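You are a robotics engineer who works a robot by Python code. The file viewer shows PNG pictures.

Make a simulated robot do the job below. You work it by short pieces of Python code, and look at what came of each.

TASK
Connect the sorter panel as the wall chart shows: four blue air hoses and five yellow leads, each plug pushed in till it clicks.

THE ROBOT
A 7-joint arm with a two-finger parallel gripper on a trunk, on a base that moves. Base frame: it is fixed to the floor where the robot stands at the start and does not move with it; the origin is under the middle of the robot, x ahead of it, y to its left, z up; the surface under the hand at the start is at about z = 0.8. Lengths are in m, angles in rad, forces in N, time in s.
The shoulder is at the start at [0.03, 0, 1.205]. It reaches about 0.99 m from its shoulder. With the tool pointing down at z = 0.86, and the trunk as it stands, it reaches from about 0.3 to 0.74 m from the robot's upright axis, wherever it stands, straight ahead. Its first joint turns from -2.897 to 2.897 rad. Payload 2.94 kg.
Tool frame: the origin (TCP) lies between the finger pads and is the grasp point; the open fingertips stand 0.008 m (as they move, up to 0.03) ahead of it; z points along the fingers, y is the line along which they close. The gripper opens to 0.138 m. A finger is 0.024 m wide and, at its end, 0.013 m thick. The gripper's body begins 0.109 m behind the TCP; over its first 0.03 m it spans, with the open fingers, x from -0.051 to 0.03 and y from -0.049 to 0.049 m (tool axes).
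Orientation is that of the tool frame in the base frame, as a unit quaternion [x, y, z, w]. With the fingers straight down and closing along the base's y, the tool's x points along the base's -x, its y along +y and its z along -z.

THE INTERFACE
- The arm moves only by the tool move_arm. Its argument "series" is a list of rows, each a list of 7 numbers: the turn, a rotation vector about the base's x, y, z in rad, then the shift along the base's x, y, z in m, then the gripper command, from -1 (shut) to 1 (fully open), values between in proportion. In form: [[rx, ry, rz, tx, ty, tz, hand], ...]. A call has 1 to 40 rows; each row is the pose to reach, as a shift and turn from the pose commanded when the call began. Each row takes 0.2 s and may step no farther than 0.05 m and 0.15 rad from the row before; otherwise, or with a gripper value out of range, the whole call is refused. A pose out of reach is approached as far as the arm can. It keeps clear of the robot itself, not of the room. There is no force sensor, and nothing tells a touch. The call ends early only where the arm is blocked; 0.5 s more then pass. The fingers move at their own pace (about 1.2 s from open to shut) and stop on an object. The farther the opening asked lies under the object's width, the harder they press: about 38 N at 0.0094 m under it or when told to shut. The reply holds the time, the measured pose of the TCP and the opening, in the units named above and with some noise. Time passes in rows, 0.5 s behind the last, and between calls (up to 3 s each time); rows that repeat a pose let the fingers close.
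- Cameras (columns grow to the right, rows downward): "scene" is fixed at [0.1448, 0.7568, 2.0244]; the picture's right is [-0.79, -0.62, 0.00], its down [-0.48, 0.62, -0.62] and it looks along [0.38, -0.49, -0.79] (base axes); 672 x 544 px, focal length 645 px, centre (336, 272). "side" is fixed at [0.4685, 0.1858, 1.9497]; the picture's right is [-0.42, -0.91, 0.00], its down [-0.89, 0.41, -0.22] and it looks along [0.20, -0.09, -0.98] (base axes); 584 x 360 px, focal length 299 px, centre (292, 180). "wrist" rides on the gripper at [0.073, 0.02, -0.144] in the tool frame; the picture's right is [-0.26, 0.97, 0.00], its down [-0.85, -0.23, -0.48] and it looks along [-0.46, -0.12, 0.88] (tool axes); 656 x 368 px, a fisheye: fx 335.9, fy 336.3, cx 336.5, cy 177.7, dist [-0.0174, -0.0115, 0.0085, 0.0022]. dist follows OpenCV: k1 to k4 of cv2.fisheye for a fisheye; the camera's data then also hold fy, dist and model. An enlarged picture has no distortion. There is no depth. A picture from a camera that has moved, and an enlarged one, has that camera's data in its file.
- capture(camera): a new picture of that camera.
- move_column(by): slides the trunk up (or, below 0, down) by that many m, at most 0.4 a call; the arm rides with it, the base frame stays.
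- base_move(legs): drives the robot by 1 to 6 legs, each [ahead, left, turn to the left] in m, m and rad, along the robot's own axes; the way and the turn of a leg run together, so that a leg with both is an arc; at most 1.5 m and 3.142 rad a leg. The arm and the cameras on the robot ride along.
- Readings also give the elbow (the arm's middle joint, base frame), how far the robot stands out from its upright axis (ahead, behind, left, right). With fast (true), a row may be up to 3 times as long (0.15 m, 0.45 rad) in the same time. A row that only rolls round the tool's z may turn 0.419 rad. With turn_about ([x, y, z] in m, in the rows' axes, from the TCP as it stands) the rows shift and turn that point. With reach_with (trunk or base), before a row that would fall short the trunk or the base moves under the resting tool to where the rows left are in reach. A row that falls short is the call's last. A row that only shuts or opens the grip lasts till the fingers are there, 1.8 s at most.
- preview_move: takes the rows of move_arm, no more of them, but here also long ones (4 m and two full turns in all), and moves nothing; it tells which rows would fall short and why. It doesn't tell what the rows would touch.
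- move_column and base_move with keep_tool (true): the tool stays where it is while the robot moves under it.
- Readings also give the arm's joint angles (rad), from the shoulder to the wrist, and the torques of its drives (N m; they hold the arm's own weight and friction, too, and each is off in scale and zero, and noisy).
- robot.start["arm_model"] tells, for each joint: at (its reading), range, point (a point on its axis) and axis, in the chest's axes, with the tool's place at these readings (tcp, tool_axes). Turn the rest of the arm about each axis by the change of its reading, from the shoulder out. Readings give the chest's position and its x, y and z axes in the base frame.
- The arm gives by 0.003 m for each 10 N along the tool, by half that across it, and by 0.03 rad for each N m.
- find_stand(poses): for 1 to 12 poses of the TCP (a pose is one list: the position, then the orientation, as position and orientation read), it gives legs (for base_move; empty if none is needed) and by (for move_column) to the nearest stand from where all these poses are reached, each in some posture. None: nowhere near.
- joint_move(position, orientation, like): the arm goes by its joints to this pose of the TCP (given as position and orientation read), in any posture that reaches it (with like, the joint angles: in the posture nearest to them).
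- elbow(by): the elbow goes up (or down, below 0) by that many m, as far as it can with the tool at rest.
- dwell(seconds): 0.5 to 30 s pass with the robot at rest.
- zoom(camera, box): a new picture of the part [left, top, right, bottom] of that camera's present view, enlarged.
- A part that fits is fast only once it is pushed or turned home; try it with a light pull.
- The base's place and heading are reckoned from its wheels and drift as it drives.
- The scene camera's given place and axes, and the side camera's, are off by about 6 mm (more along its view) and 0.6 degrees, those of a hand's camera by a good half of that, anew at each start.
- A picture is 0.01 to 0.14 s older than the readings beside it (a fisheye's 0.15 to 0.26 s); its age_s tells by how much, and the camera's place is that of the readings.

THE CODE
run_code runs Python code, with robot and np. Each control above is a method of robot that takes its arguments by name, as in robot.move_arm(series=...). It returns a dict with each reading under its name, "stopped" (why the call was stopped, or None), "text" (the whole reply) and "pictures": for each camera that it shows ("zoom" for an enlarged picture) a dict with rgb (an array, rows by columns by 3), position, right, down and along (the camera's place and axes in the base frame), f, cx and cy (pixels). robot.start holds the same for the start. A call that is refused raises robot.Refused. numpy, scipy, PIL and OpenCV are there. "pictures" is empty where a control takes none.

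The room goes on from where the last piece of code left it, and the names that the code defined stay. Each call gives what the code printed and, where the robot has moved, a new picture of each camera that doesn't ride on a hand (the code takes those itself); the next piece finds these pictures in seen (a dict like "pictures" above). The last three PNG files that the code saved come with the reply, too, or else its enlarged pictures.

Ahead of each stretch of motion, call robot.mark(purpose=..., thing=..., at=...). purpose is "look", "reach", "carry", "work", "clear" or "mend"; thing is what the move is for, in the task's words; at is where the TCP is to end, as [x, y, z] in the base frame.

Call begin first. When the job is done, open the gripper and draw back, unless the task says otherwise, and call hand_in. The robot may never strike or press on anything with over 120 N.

Request:
begin()

```text
The code runs in /workdir/runs/start0.
t: 0.0
position: [0.4396, 0.1612, 1.0361]
orientation: [-0.001, 1.0, -0.001, -0.001]
width: 0.1381
joint angles: [-0.456, 0.38, -0.093, 1.962, 0.047, 0.801, 0.337]
joint torques: [1.34, -13.88, -1.6, -5.32, 0.01, 0.17, 0.06]
elbow: [0.1836, 0.0723, 1.5241]
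trunk travel left (down, up): [-0.425, 0.029]
robot x, y, heading: [-0.0026, -0.0001, 0.0]
stands out: [0.49, 0.283, 0.283, 0.283]
chest position: [-0.0001, -0.0002, 1.2045]
chest axes: [[1.0, 0.0, 0.0], [0.0, 1.0, 0.0], [0.0, 0.0, 1.0]]
at 0 s; pictures: scene, side
```

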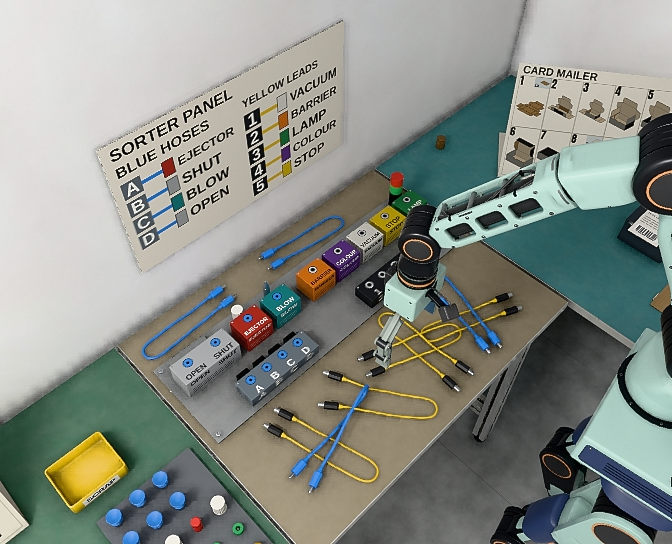

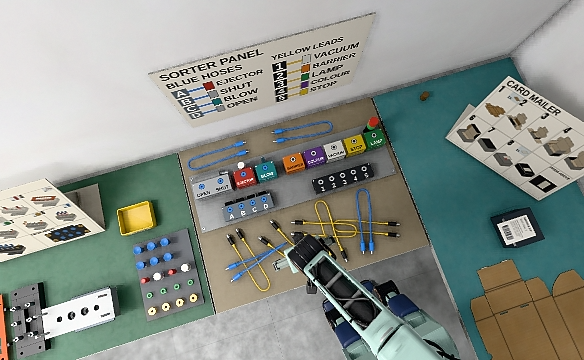

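```python
from PIL import Image
import cv2, os, json
print(os.getcwd(), robot.start.keys())
print(robot.start['text'])
print(robot.start['arm_model'])
for k,v in robot.start['pictures'].items():
    print(k,{a:b for a,b in v.items() if a!='rgb'})
r=robot.zoom(camera='scene',box=[80,10,360,280])
print({a:b for a,b in r['pictures']['zoom'].items() if a!='rgb'})
r=robot.zoom(camera='side',box=[170,100,440,320])
r=robot.capture(camera='wrist')
Image.fromarray(r['pictures']['wrist']['rgb']).save('w.png')
print({a:b for a,b in r['pictures']['wrist'].items() if a!='rgb'})
```

```text
/workdir/runs/start0 dict_keys(['stopped', 'text', 't', 'position', 'orientation', 'width', 'joint angles', 'joint torques', 'elbow', 'trunk travel left (down, up)', 'robot x, y, heading', 'stands out', 'chest position', 'chest axes', 'pictures', 'arm_model'])
t: 0.0
position: [0.4396, 0.1612, 1.0361]
orientation: [-0.001, 1.0, -0.001, -0.001]
width: 0.1381
joint angles: [-0.456, 0.38, -0.093, 1.962, 0.047, 0.801, 0.337]
joint torques: [1.34, -13.88, -1.6, -5.32, 0.01, 0.17, 0.06]
elbow: [0.1836, 0.0723, 1.5241]
trunk travel left (down, up): [-0.425, 0.029]
robot x, y, heading: [-0.0026, -0.0001, 0.0]
stands out: [0.49, 0.283, 0.283, 0.283]
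chest position: [-0.0001, -0.0002, 1.2045]
chest axes: [[1.0, 0.0, 0.0], [0.0, 1.0, 0.0], [0.0, 0.0, 1.0]]
{'at': [-0.45536, 0.38101, -0.09198, 1.96123, 0.048, 0.80111, 0.33667], 'range': [[-2.86234, 2.86234], [-1.46608, 2.05949], [-2.56563, 2.56563], [0.03491, 2.56563], [-2.86234, 2.86234], [-2.00713, 2.00713], [-3.00197, 3.00197]], 'point': [[0.03, 0.0, -0.14], [0.03, 0.0, 0.0], [0.0661, 0.0177, 0.1003], [0.18, 0.07, 0.3215], [0.2779, 0.106, 0.2681], [0.4392, 0.1625, 0.1025], [0.4392, 0.1625, 0.0325]], 'axis': [[0.0, 0.0, -1.0], [-0.4398, 0.8981, 0.0], [0.334, 0.1636, 0.9283], [-0.3615, 0.9318, -0.0341], [0.6779, 0.2375, -0.6957], [-0.3304, 0.9438, 0.0003], [0.0001, 0.0003, -1.0]], 'slides': [False, False, False, False, False, False, False], 'tcp': [0.4392, 0.1626, -0.1695], 'tool_axes': [[-1.0, -0.0001, -0.0001], [-0.0001, 1.0, 0.0003], [0.0001, 0.0003, -1.0]]}
scene {'position': array([0.1448, 0.7568, 2.0244]), 'right': array([-0.7883, -0.6153,  0.    ]), 'down': array([-0.4831,  0.619 , -0.6192]), 'along': array([ 0.381 , -0.4881, -0.7852]), 'f': 644.9, 'cx': 336.0, 'cy': 272.0, 'age_s': 0.086}
wrist {'position': array([0.3671, 0.1831, 1.1795]), 'right': array([ 2.614e-01,  9.652e-01, -2.000e-04]), 'down': array([ 0.8488, -0.2298,  0.4761]), 'along': array([ 0.4595, -0.1247, -0.8794]), 'f': 335.9, 'cx': 336.5, 'cy': 177.7, 'fy': 336.3, 'dist': array([-0.0174, -0.0115,  0.0085,  0.0022]), 'model': 'fisheye', 'age_s': 0.201}
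side {'position': array([0.4685, 0.1858, 1.9497]), 'right': array([-0.4164, -0.9092,  0.    ]), 'down': array([-0.8869,  0.4062, -0.2203]), 'along': array([ 0.2003, -0.0917, -0.9754]), 'f': 299.4, 'cx': 292.0, 'cy': 180.0, 'age_s': 0.09}
{'position': array([0.1448, 0.7568, 2.0244]), 'right': array([-0.7883, -0.6153,  0.    ]), 'down': array([-0.4831,  0.619 , -0.6192]), 'along': array([ 0.381 , -0.4881, -0.7852]), 'f': 1299.3, 'cx': 569.7, 'cy': 527.9, 'age_s': 0.086}
{'position': array([0.3671, 0.1831, 1.1795]), 'right': array([ 2.614e-01,  9.652e-01, -2.000e-04]), 'down': array([ 0.8488, -0.2298,  0.4761]), 'along': array([ 0.4595, -0.1247, -0.8794]), 'f': 335.9, 'cx': 336.5, 'cy': 177.7, 'fy': 336.3, 'dist': array([-0.0174, -0.0115,  0.0085,  0.0022]), 'model': 'fisheye', 'age_s': 0.201}
at 0 s; pictures: w.png
```

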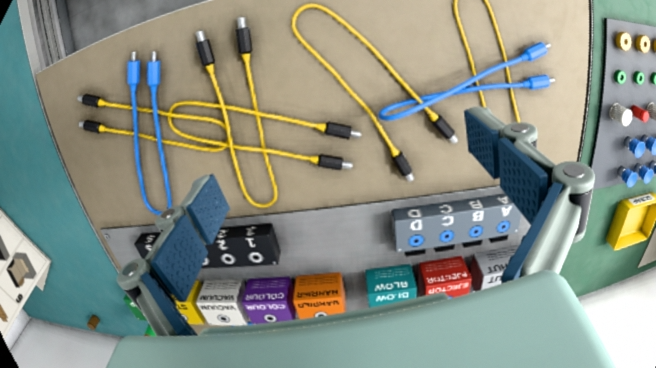

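```python
Z={}
def zoom(cam,box,name=None):
    r=robot.zoom(camera=cam,box=list(box)); p=r['pictures']['zoom']
    if name: 
        Z[name]=p; Image.fromarray(p['rgb']).save(name+'.png')
    return p
p=zoom('scene',[80,10,360,280],'chart'); print(p['rgb'].shape)
p=zoom('side',[170,100,440,320],'s0'); print(p['rgb'].shape)
p=zoom('scene',[130,190,430,450],'c0')
```

```text
(544, 672, 3)
(360, 584, 3)
at 0 s; pictures: chart.png, s0.png, c0.png
```

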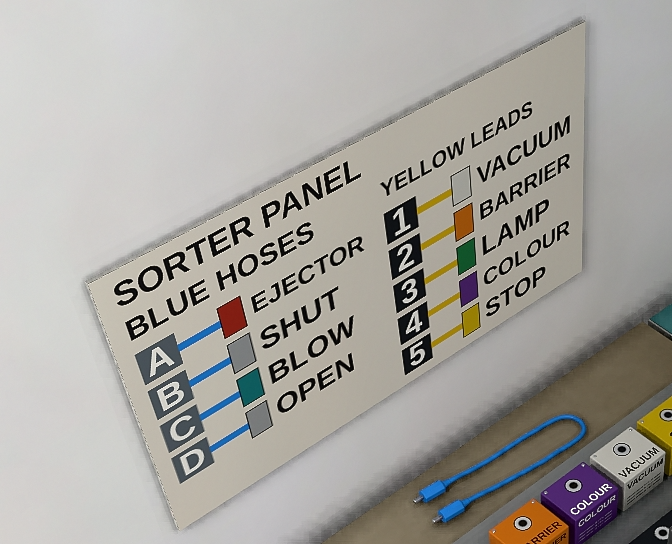

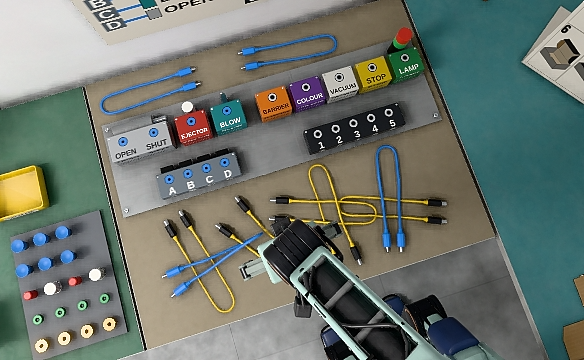

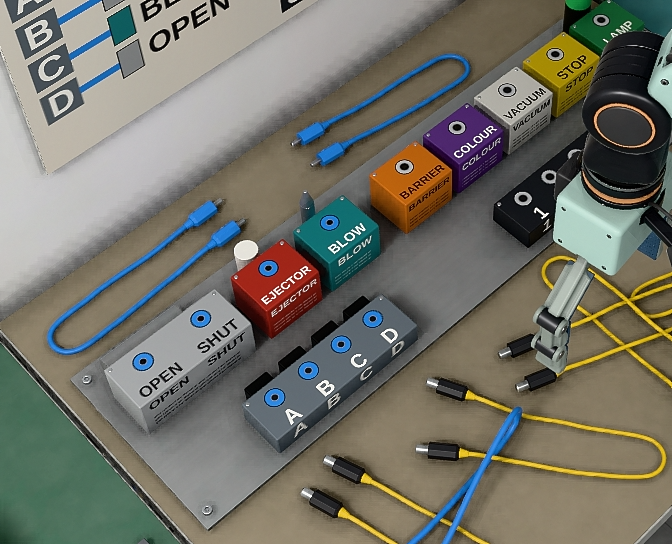

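```python
p=zoom('scene',[250,350,362,441],'a')
p=zoom('scene',[190,270,302,361],'b')
p=zoom('wrist',[290,80,470,190],'c')
print({a:b for a,b in p.items() if a!='rgb'},p['rgb'].shape)
```

```text
{'position': array([0.3671, 0.1831, 1.1795]), 'right': array([ 2.614e-01,  9.652e-01, -2.000e-04]), 'down': array([ 0.8488, -0.2298,  0.4761]), 'along': array([ 0.4595, -0.1247, -0.8794]), 'f': 1132.1, 'cx': 162.7, 'cy': 485.9, 'age_s': 0.201} (656, 656, 3)
at 0 s; pictures: a.png, b.png, c.png
```

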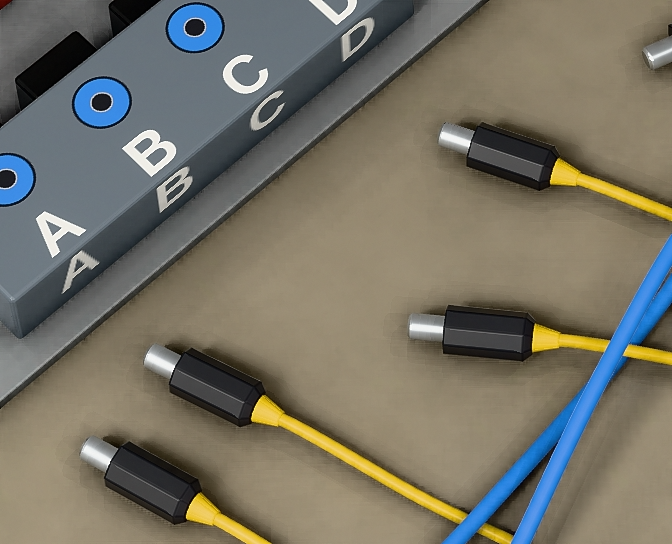

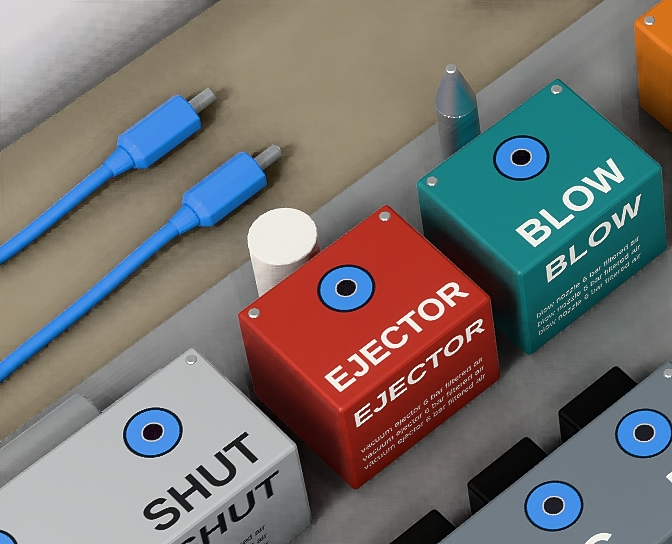

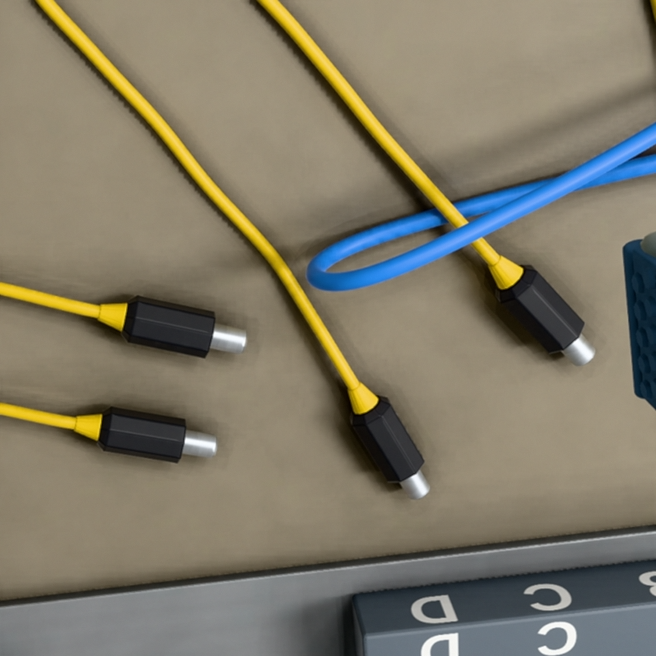

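```python
from scipy.spatial.transform import Rotation as Rot
def camR(p): return np.array([p['right'],p['down'],p['along']],float)
def ray(p,u,v):
    u=np.asarray(u,float);v=np.asarray(v,float)
    d=np.stack([(u-p['cx'])/p['f'],(v-p['cy'])/p.get('fy',p['f']),np.ones_like(u)],-1)
    if p.get('model')=='fisheye':
        K=np.array([[p['f'],0,p['cx']],[0,p['fy'],p['cy']],[0,0,1]])
        xy=cv2.fisheye.undistortPoints(np.stack([u,v],-1).reshape(-1,1,2),K,np.array(p['dist'],float)).reshape(u.shape+(2,))
        d=np.concatenate([xy,np.ones(u.shape+(1,))],-1)
    d=d@camR(p); return d/np.linalg.norm(d,axis=-1,keepdims=True)
def proj(p,X):
    c=(np.asarray(X,float)-p['position'])@camR(p).T
    if p.get('model')=='fisheye':
        r=np.hypot(c[...,0],c[...,1]); th=np.arctan2(r,c[...,2]); k=p['dist']
        td=th*(1+k[0]*th**2+k[1]*th**4+k[2]*th**6+k[3]*th**8); s=td/np.maximum(r,1e-9)
        return np.stack([p['f']*c[...,0]*s+p['cx'],p['fy']*c[...,1]*s+p['cy']],-1)
    return np.stack([p['f']*c[...,0]/c[...,2]+p['cx'],p['f']*c[...,1]/c[...,2]+p['cy']],-1)
def onz(p,u,v,z):
    d=ray(p,u,v); return p['position']+d*((z-p['position'][2])/d[...,2])[...,None]
def mosaic(cam,box,k=6):
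    base=robot.start['pictures'][cam]; H,W=base['rgb'].shape[:2]
    tw,th=W/k,H/k
    x0,y0,x1,y1=box
    out=np.zeros((int((y1-y0)*k),int((x1-x0)*k),3),np.uint8)
    P=dict(base); P['f']=base['f']*k; P['cx']=(base['cx']-x0)*k; P['cy']=(base['cy']-y0)*k
    for yy in np.arange(y0,y1,int(th)-4):
        for xx in np.arange(x0,x1,int(tw)-4):
            xa=min(xx,W-int(tw)); ya=min(yy,H-int(th))
            z=robot.zoom(camera=cam,box=[int(xa),int(ya),int(xa+int(tw)),int(ya+int(th))])['pictures']['zoom']
            s=P['f']/z['f']
            M=np.array([[s,0,P['cx']-s*z['cx']],[0,s,P['cy']-s*z['cy']]])
            im=cv2.warpAffine(z['rgb'],M,(out.shape[1],out.shape[0]),flags=cv2.INTER_CUBIC)
            mk=np.zeros(z['rgb'].shape[:2],np.uint8); mk[4:-4,4:-4]=1
            mk=cv2.warpAffine(mk,M,(out.shape[1],out.shape[0]),flags=cv2.INTER_NEAREST)>0
            out[mk]=im[mk]
    P['rgb']=out; return P
import time
t=time.time()
MS=mosaic('scene',[110,160,580,520]); MD=mosaic('side',[175,95,435,315])
print(time.time()-t, MS['rgb'].shape, MD['rgb'].shape)
Image.fromarray(MS['rgb']).save('MS.png'); Image.fromarray(MD['rgb']).save('MD.png')
```

```text
43.874245405197144 (2160, 2820, 3) (1320, 1560, 3)
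at 0 s; pictures: MD.png
```

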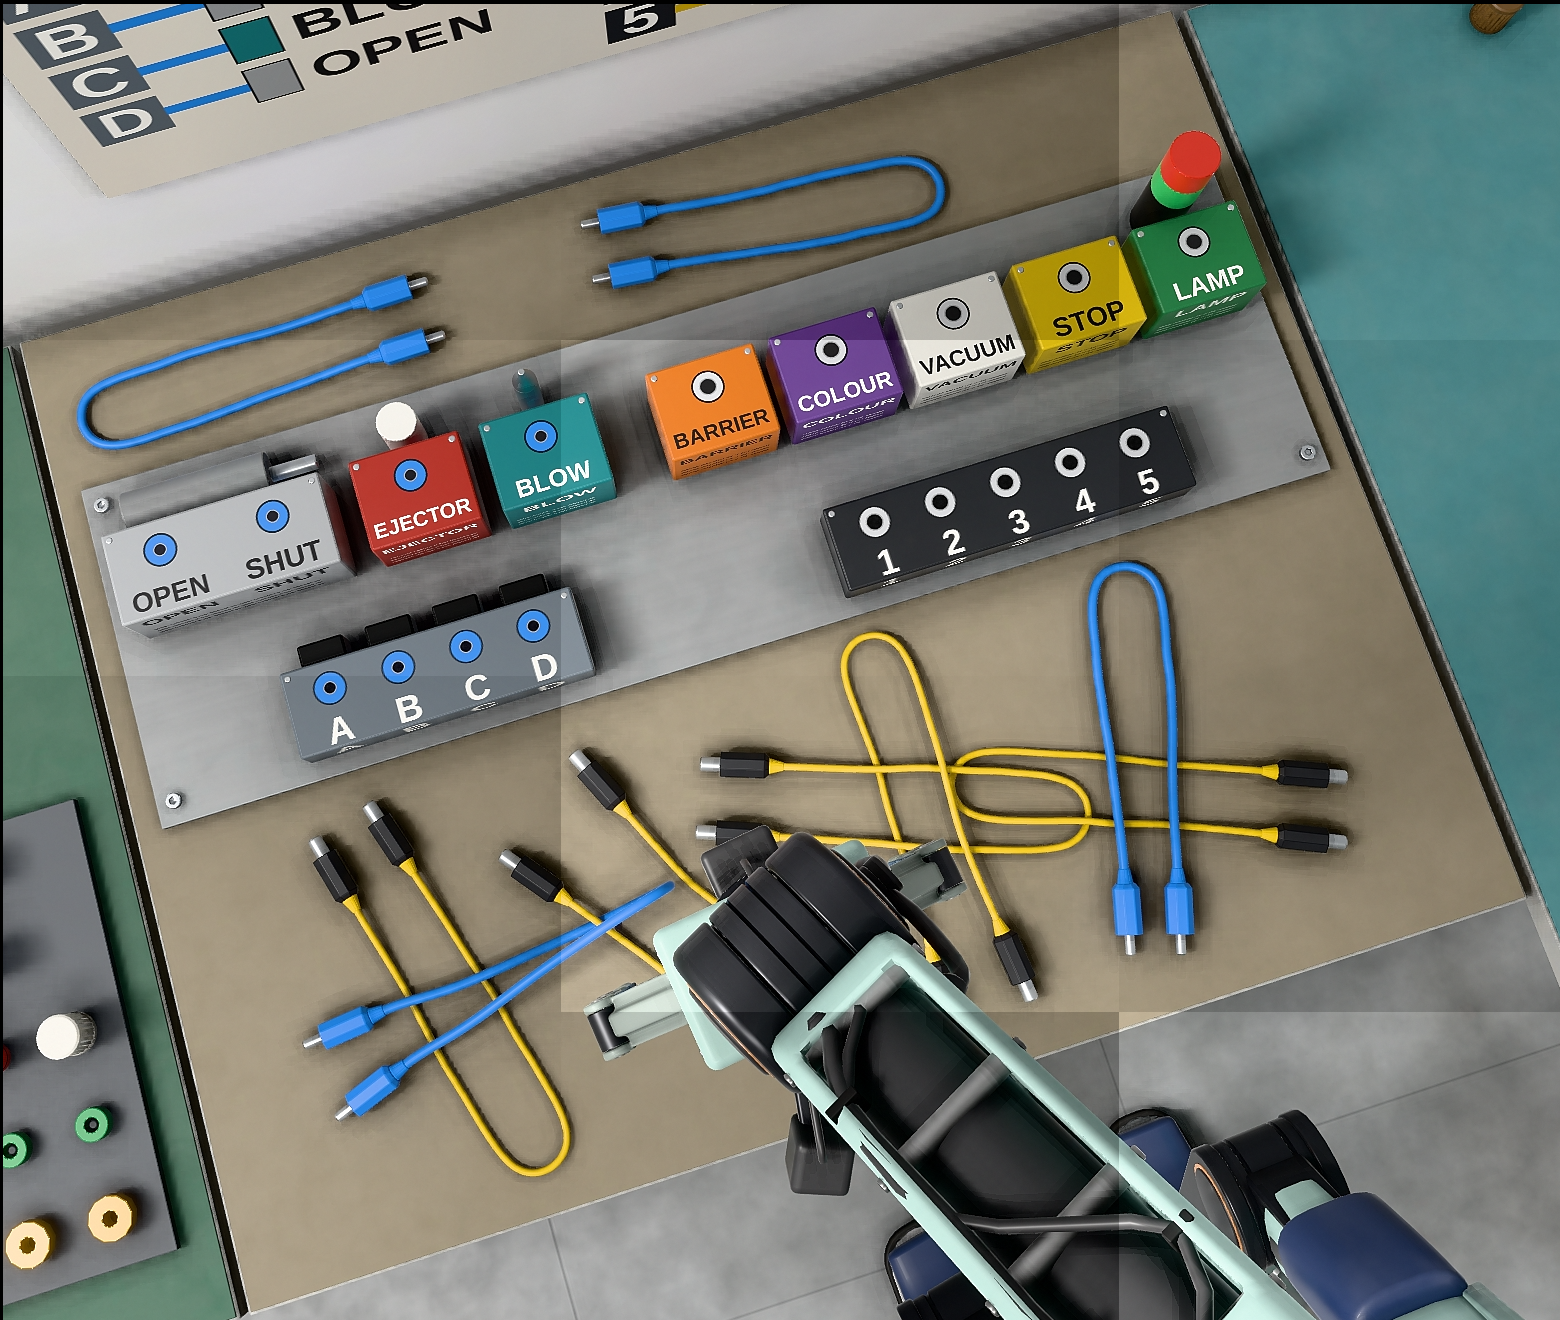

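View /workdir/runs/start0/MS.png

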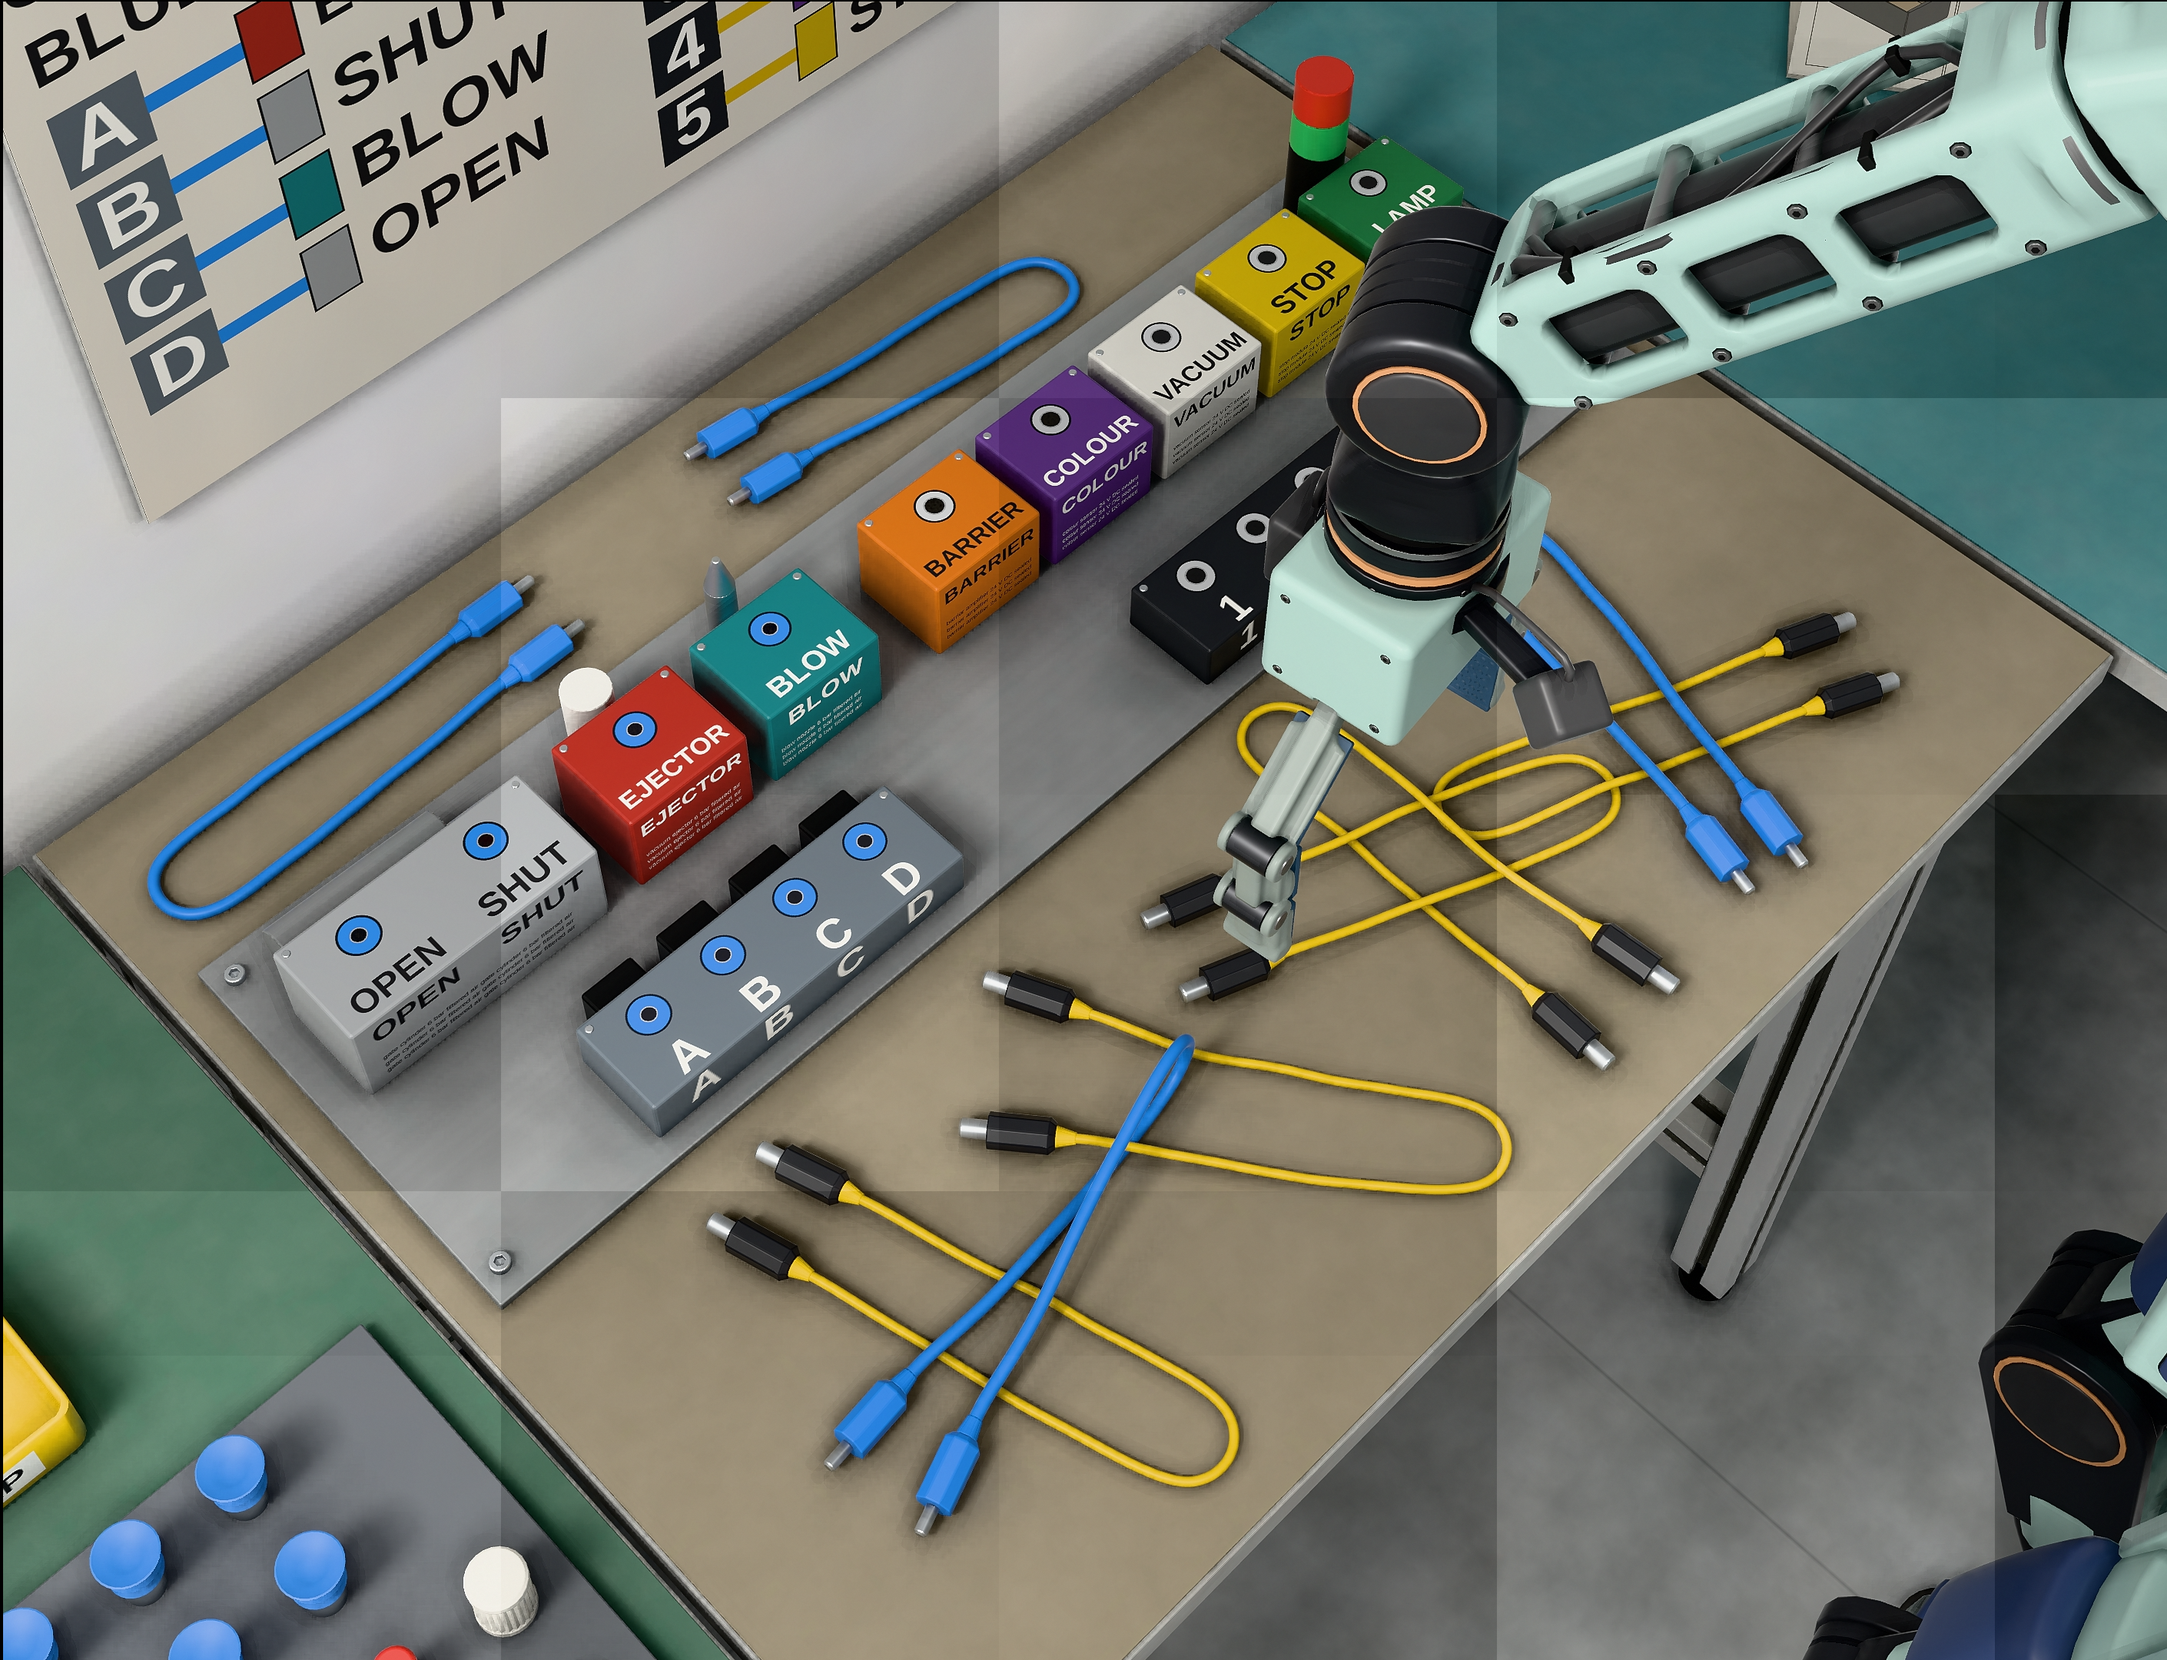

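```python
p=zoom('wrist',[60,10,290,230],'w0a')
p=zoom('wrist',[370,0,580,190],'w0b')
p=zoom('wrist',[190,180,540,340],'w0c')
```

```text
at 0 s; pictures: w0a.png, w0b.png, w0c.png
```

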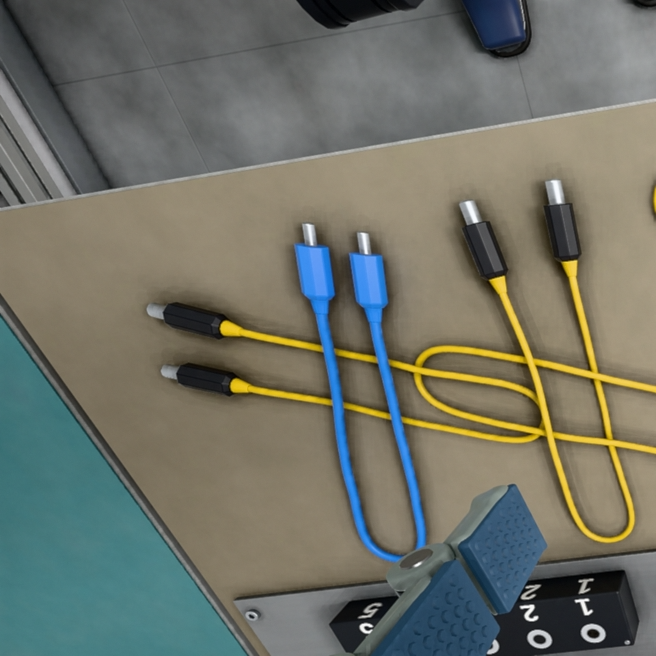

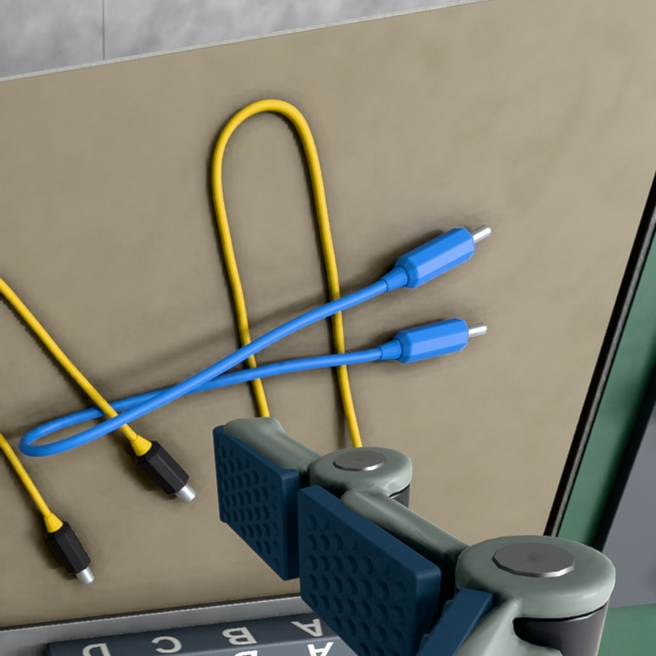

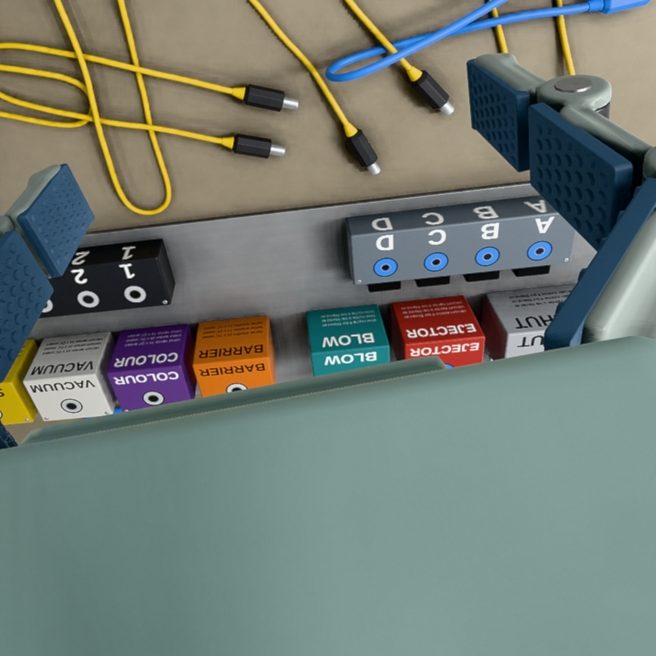

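```python
from scipy.optimize import least_squares
from scipy import ndimage as ndi
def fit_ring(p,u,v,R,dbg=False):
    # fit the dark centre disc by its edge
    im=p['rgb'].astype(float).max(2); 
    for it in range(3):
        ang=np.linspace(0,2*np.pi,48,endpoint=False); rr=np.linspace(0,R,60)
        pts=[]
        for a in ang:
            pr=ndi.map_coordinates(im,[v+rr*np.sin(a),u+rr*np.cos(a)],order=1)
            lo=np.median(pr[:8]); hi=np.percentile(pr,85); th=(lo+hi)/2
            i=np.argmax(pr>th)
            if i>0:
                r=rr[i-1]+(rr[i]-rr[i-1])*(th-pr[i-1])/(pr[i]-pr[i-1]); pts.append([u+r*np.cos(a),v+r*np.sin(a)])
        e=cv2.fitEllipse(np.array(pts,np.float32)); u,v=e[0]
    return np.array([u,v]),e[1]
sd=dict(OPEN=(160,549),SHUT=(272,516),EJECTOR=(410,475),BLOW=(541,436),BARRIER=(708,386),COLOUR=(831,349),VACUUM=(953,313),STOP=(1074,277),LAMP=(1193,241),A=(330,687),B=(398,666),C=(466,646),D=(533,625),n1=(874,521),n2=(940,501),n3=(1005,482),n4=(1070,462),n5=(1134,442))
k=2820/2193
ss=dict(OPEN=(363,946),SHUT=(491,850),EJECTOR=(642,738),BLOW=(779,636),BARRIER=(946,511),COLOUR=(1063,424),VACUUM=(1175,341),STOP=(1282,261),LAMP=(1385,185),A=(656,1027),B=(731,966),C=(804,908),D=(875,851),n1=(1210,583),n2=(1270,534))
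od={n:fit_ring(MD,*uv,13) for n,uv in sd.items()}
osn={n:fit_ring(MS,uv[0]*k,uv[1]*k,20) for n,uv in ss.items()}
def tri(obs):
    A=np.zeros((3,3));b=np.zeros(3)
    for p,uv in obs:
        d=ray(p,uv[0],uv[1]); M=np.eye(3)-np.outer(d,d); A+=M; b+=M@p['position']
    X=np.linalg.solve(A,b)
    return X,[np.linalg.norm(np.cross(X-p['position'],ray(p,uv[0],uv[1]))) for p,uv in obs]
np.set_printoptions(precision=4,suppress=True,linewidth=150)
for n in osn:
    X,e=tri([(MD,od[n][0]),(MS,osn[n][0])]); print(n,X,np.round(e,4),np.round(od[n][1],1),np.round(osn[n][1],1), round(max(osn[n][1])*np.linalg.norm(X-MS['position'])/MS['f'],4))
tipd=dict(H1a=(427,281),H1b=(445,336),H2a=(582,224),H2b=(593,280),H3a=(304,1043),H3b=(337,1116),H4a=(1130,954),H4b=(1181,953),Y1a=(315,839),Y1b=(370,803),Y2a=(503,853),Y2b=(574,752),Y3a=(701,764),Y3b=(696,831),Y4b=(1031,999),Y5a=(1347,776),Y5b=(1347,842))
tips=dict(H1a=(538,587),H1b=(589,631),H2a=(695,462),H2b=(739,507),H3a=(841,1481),H3b=(935,1549),H4a=(1769,899),H4b=(1823,873),Y1a=(719,1235),Y1b=(768,1163),Y2a=(973,1142),Y2b=(997,992),Y3a=(1157,932),Y3b=(1197,1006),Y4b=(1695,998),Y5a=(1876,627),Y5b=(1920,688))
for n in tipd:
    X,e=tri([(MD,tipd[n]),(MS,np.array(tips[n])*k)]); print(n,X,np.round(e,4))
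```

```text
OPEN [0.8169 0.4035 0.8375] [0.0004 0.0004] [10.7 11.7] [17.2 21.3] 0.0078
SHUT [0.8077 0.331  0.8364] [0.0003 0.0003] [10.6 11.5] [16.6 20.7] 0.0076
EJECTOR [0.7964 0.2411 0.8349] [0.0002 0.0002] [10.6 11.3] [15.8 19.6] 0.0074
BLOW [0.7857 0.155  0.8332] [0.0001 0.0001] [10.6 11.2] [14.9 19. ] 0.0073
BARRIER [0.7719 0.0431 0.8307] [0.0001 0.0001] [15.2 15.9] [20.1 25.9] 0.0102
COLOUR [ 0.7616 -0.0407  0.8287] [0.0001 0.0001] [14.8 16. ] [19.3 25.4] 0.0103
VACUUM [ 0.7515 -0.125   0.8262] [0.0002 0.0002] [15.  15.8] [18.4 24.8] 0.0103
STOP [ 0.7413 -0.2096  0.8238] [0.0003 0.0003] [14.8 15.8] [17.6 24.3] 0.0104
LAMP [ 0.7311 -0.2946  0.8211] [0.0004 0.0004] [14.4 15.8] [16.8 23.7] 0.0104
A [0.6966 0.3426 0.8106] [0.0007 0.0007] [10.8 11.5] [17.6 20.8] 0.0075
B [0.6909 0.2982 0.8099] [0.0007 0.0007] [10.7 11.3] [17.3 20.3] 0.0074
C [0.6852 0.2537 0.8092] [0.0006 0.0006] [10.8 11.3] [17.  19.8] 0.0073
D [0.6796 0.2092 0.8083] [0.0006 0.0006] [10.7 11.2] [16.5 19.6] 0.0073
n1 [ 0.6506 -0.0207  0.8035] [0.0006 0.0006] [15.2 15.7] [20.5 25.8] 0.0102
n2 [ 0.645  -0.0657  0.8024] [0.0007 0.0007] [15.  15.8] [20.1 25.4] 0.0102
H1a [0.9348 0.1804 0.7779] [0.0001 0.0001]
H1b [0.8935 0.1848 0.7785] [0.0005 0.0005]
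H2a [0.9297 0.0661 0.7743] [0.0004 0.0004]
H2b [0.8882 0.0762 0.7774] [0. 0.]
H3a [0.5019 0.4441 0.7832] [0.0005 0.0005]
H3b [0.453  0.4418 0.7824] [0.0004 0.0004]
H4a [ 0.3359 -0.0498  0.7769] [0.0022 0.0022]
H4b [ 0.3228 -0.0798  0.7753] [0.0023 0.0023]
Y1a [0.6166 0.392  0.781 ] [0.0014 0.0014]
Y1b [0.6233 0.3516 0.7786] [0.0015 0.0015]
Y2a [0.5582 0.2861 0.7766] [0.0009 0.0009]
Y2b [0.5982 0.2187 0.7757] [0.0008 0.0008]
Y3a [0.5571 0.1471 0.778 ] [0.0013 0.0013]
Y3b [0.5191 0.1676 0.7776] [0.0008 0.0008]
Y4b [0.3369 0.0194 0.7769] [0.0016 0.0016]
Y5a [ 0.3756 -0.2329  0.7679] [0.0017 0.0017]
Y5b [ 0.3388 -0.2115  0.7692] [0.0021 0.0021]
at 0 s; pictures: none, as the robot has not moved
```

```python
P=[];Q=[];J=[];C=[]
for i in range(12):
    r=robot.capture(camera='wrist')
    if i==0: print(r.keys()); print(r['text'])
    if 'position' in r: P.append(r['position']);Q.append(r['orientation']);J.append(r['joint angles'])
    C.append(np.r_[r['pictures']['wrist']['position'],r['pictures']['wrist']['along']])
print(np.mean(C,0),np.std(C,0))
if P: print(np.mean(P,0),np.std(P,0),np.mean(Q,0),np.std(Q,0),np.std(J,0))
p=zoom('scene',[420,260,672,544],'a')
p=zoom('side',[250,230,480,360],'b')
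p=zoom('scene',[370,190,490,390],'c')
```

```text
dict_keys(['stopped', 'text', 'taken', 'pictures'])
taken
[ 0.3671  0.1831  1.1795  0.4595 -0.1247 -0.8794] [0. 0. 0. 0. 0. 0.]
at 0 s; pictures: a.png, b.png, c.png
```

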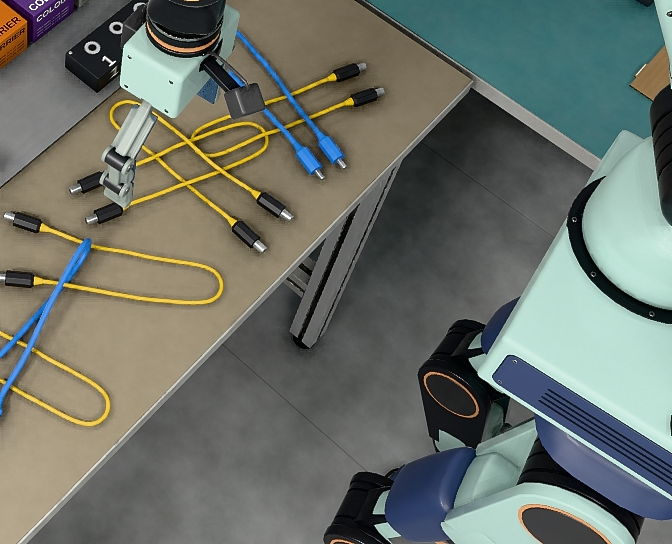

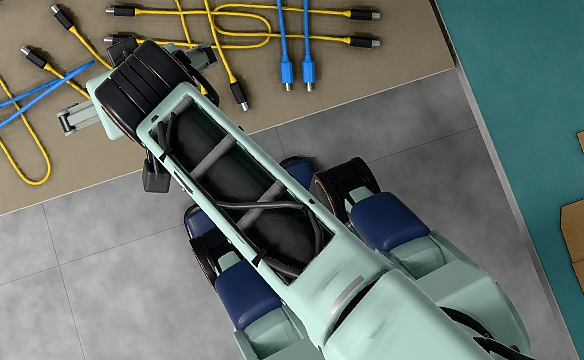

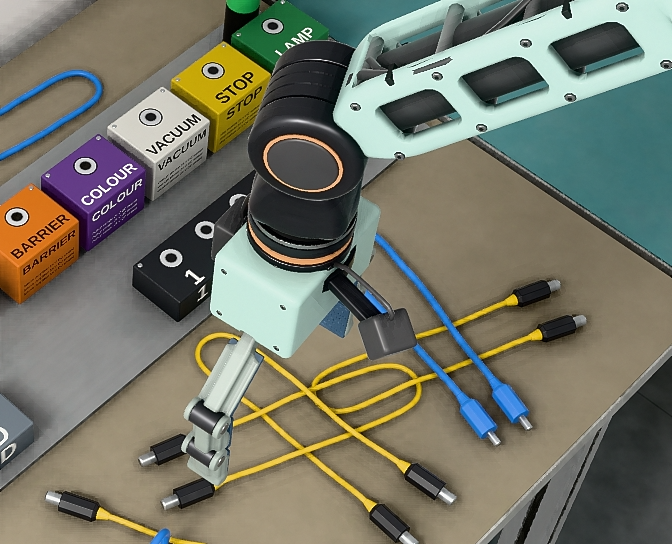

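```python
W0=robot.capture(camera='wrist')['pictures']['wrist']
def zoom_at(cam,X,half=None,base=None):
    if base is None: base=robot.capture(camera=cam)['pictures'][cam] if cam=='wrist' else robot.start['pictures'][cam]
    H,Wd=base['rgb'].shape[:2]
    u,v=proj(base,X)
    if half is None: hw,hh=(Wd/12,H/12) if cam!='wrist' else (40,40)
    else: hw,hh=(half,half*H/Wd) if cam!='wrist' else (half,half)
    u=np.clip(u,hw,Wd-hw); v=np.clip(v,hh,H-hh)
    return robot.zoom(camera=cam,box=[int(round(u-hw)),int(round(v-hh)),int(round(u+hw)),int(round(v+hh))])['pictures']['zoom']
def sheet(ims,name,cols=3,size=None):
    ims=[i['rgb'] if isinstance(i,dict) else i for i in ims]
    if size: ims=[cv2.resize(i,(size,int(size*i.shape[0]/i.shape[1])),interpolation=cv2.INTER_AREA) for i in ims]
    h=max(i.shape[0] for i in ims); w=max(i.shape[1] for i in ims); rows=(len(ims)+cols-1)//cols
    o=np.zeros((h*rows,w*cols,3),np.uint8)
    for j,i in enumerate(ims): o[(j//cols)*h:(j//cols)*h+i.shape[0],(j%cols)*w:(j%cols)*w+i.shape[1]]=i
    Image.fromarray(o).save(name+'.png')
boxes=[[400,195,520,275],[190,230,350,335],[60,30,180,150],[170,5,290,125],[300,100,420,220],[480,15,580,115]]
WZ=[robot.zoom(camera='wrist',box=b)['pictures']['zoom'] for b in boxes]
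for z in WZ: print(z['f'],z['cx'],z['cy'],z['along'],z['rgb'].shape)
sheet(WZ,'sheet')
```

```text
1480.2 -283.9 40.2 [ 0.4595 -0.1247 -0.8794] (656, 656, 3)
1178.4 604.2 -88.9 [ 0.4595 -0.1247 -0.8794] (656, 656, 3)
904.1 1113.9 665.5 [ 0.4595 -0.1247 -0.8794] (656, 656, 3)
1383.9 847.8 875.9 [ 0.4595 -0.1247 -0.8794] (656, 656, 3)
1771.2 196.8 426.8 [ 0.4595 -0.1247 -0.8794] (656, 656, 3)
1184.1 -548.7 849.7 [ 0.4595 -0.1247 -0.8794] (656, 656, 3)
at 0 s; pictures: sheet.png
```

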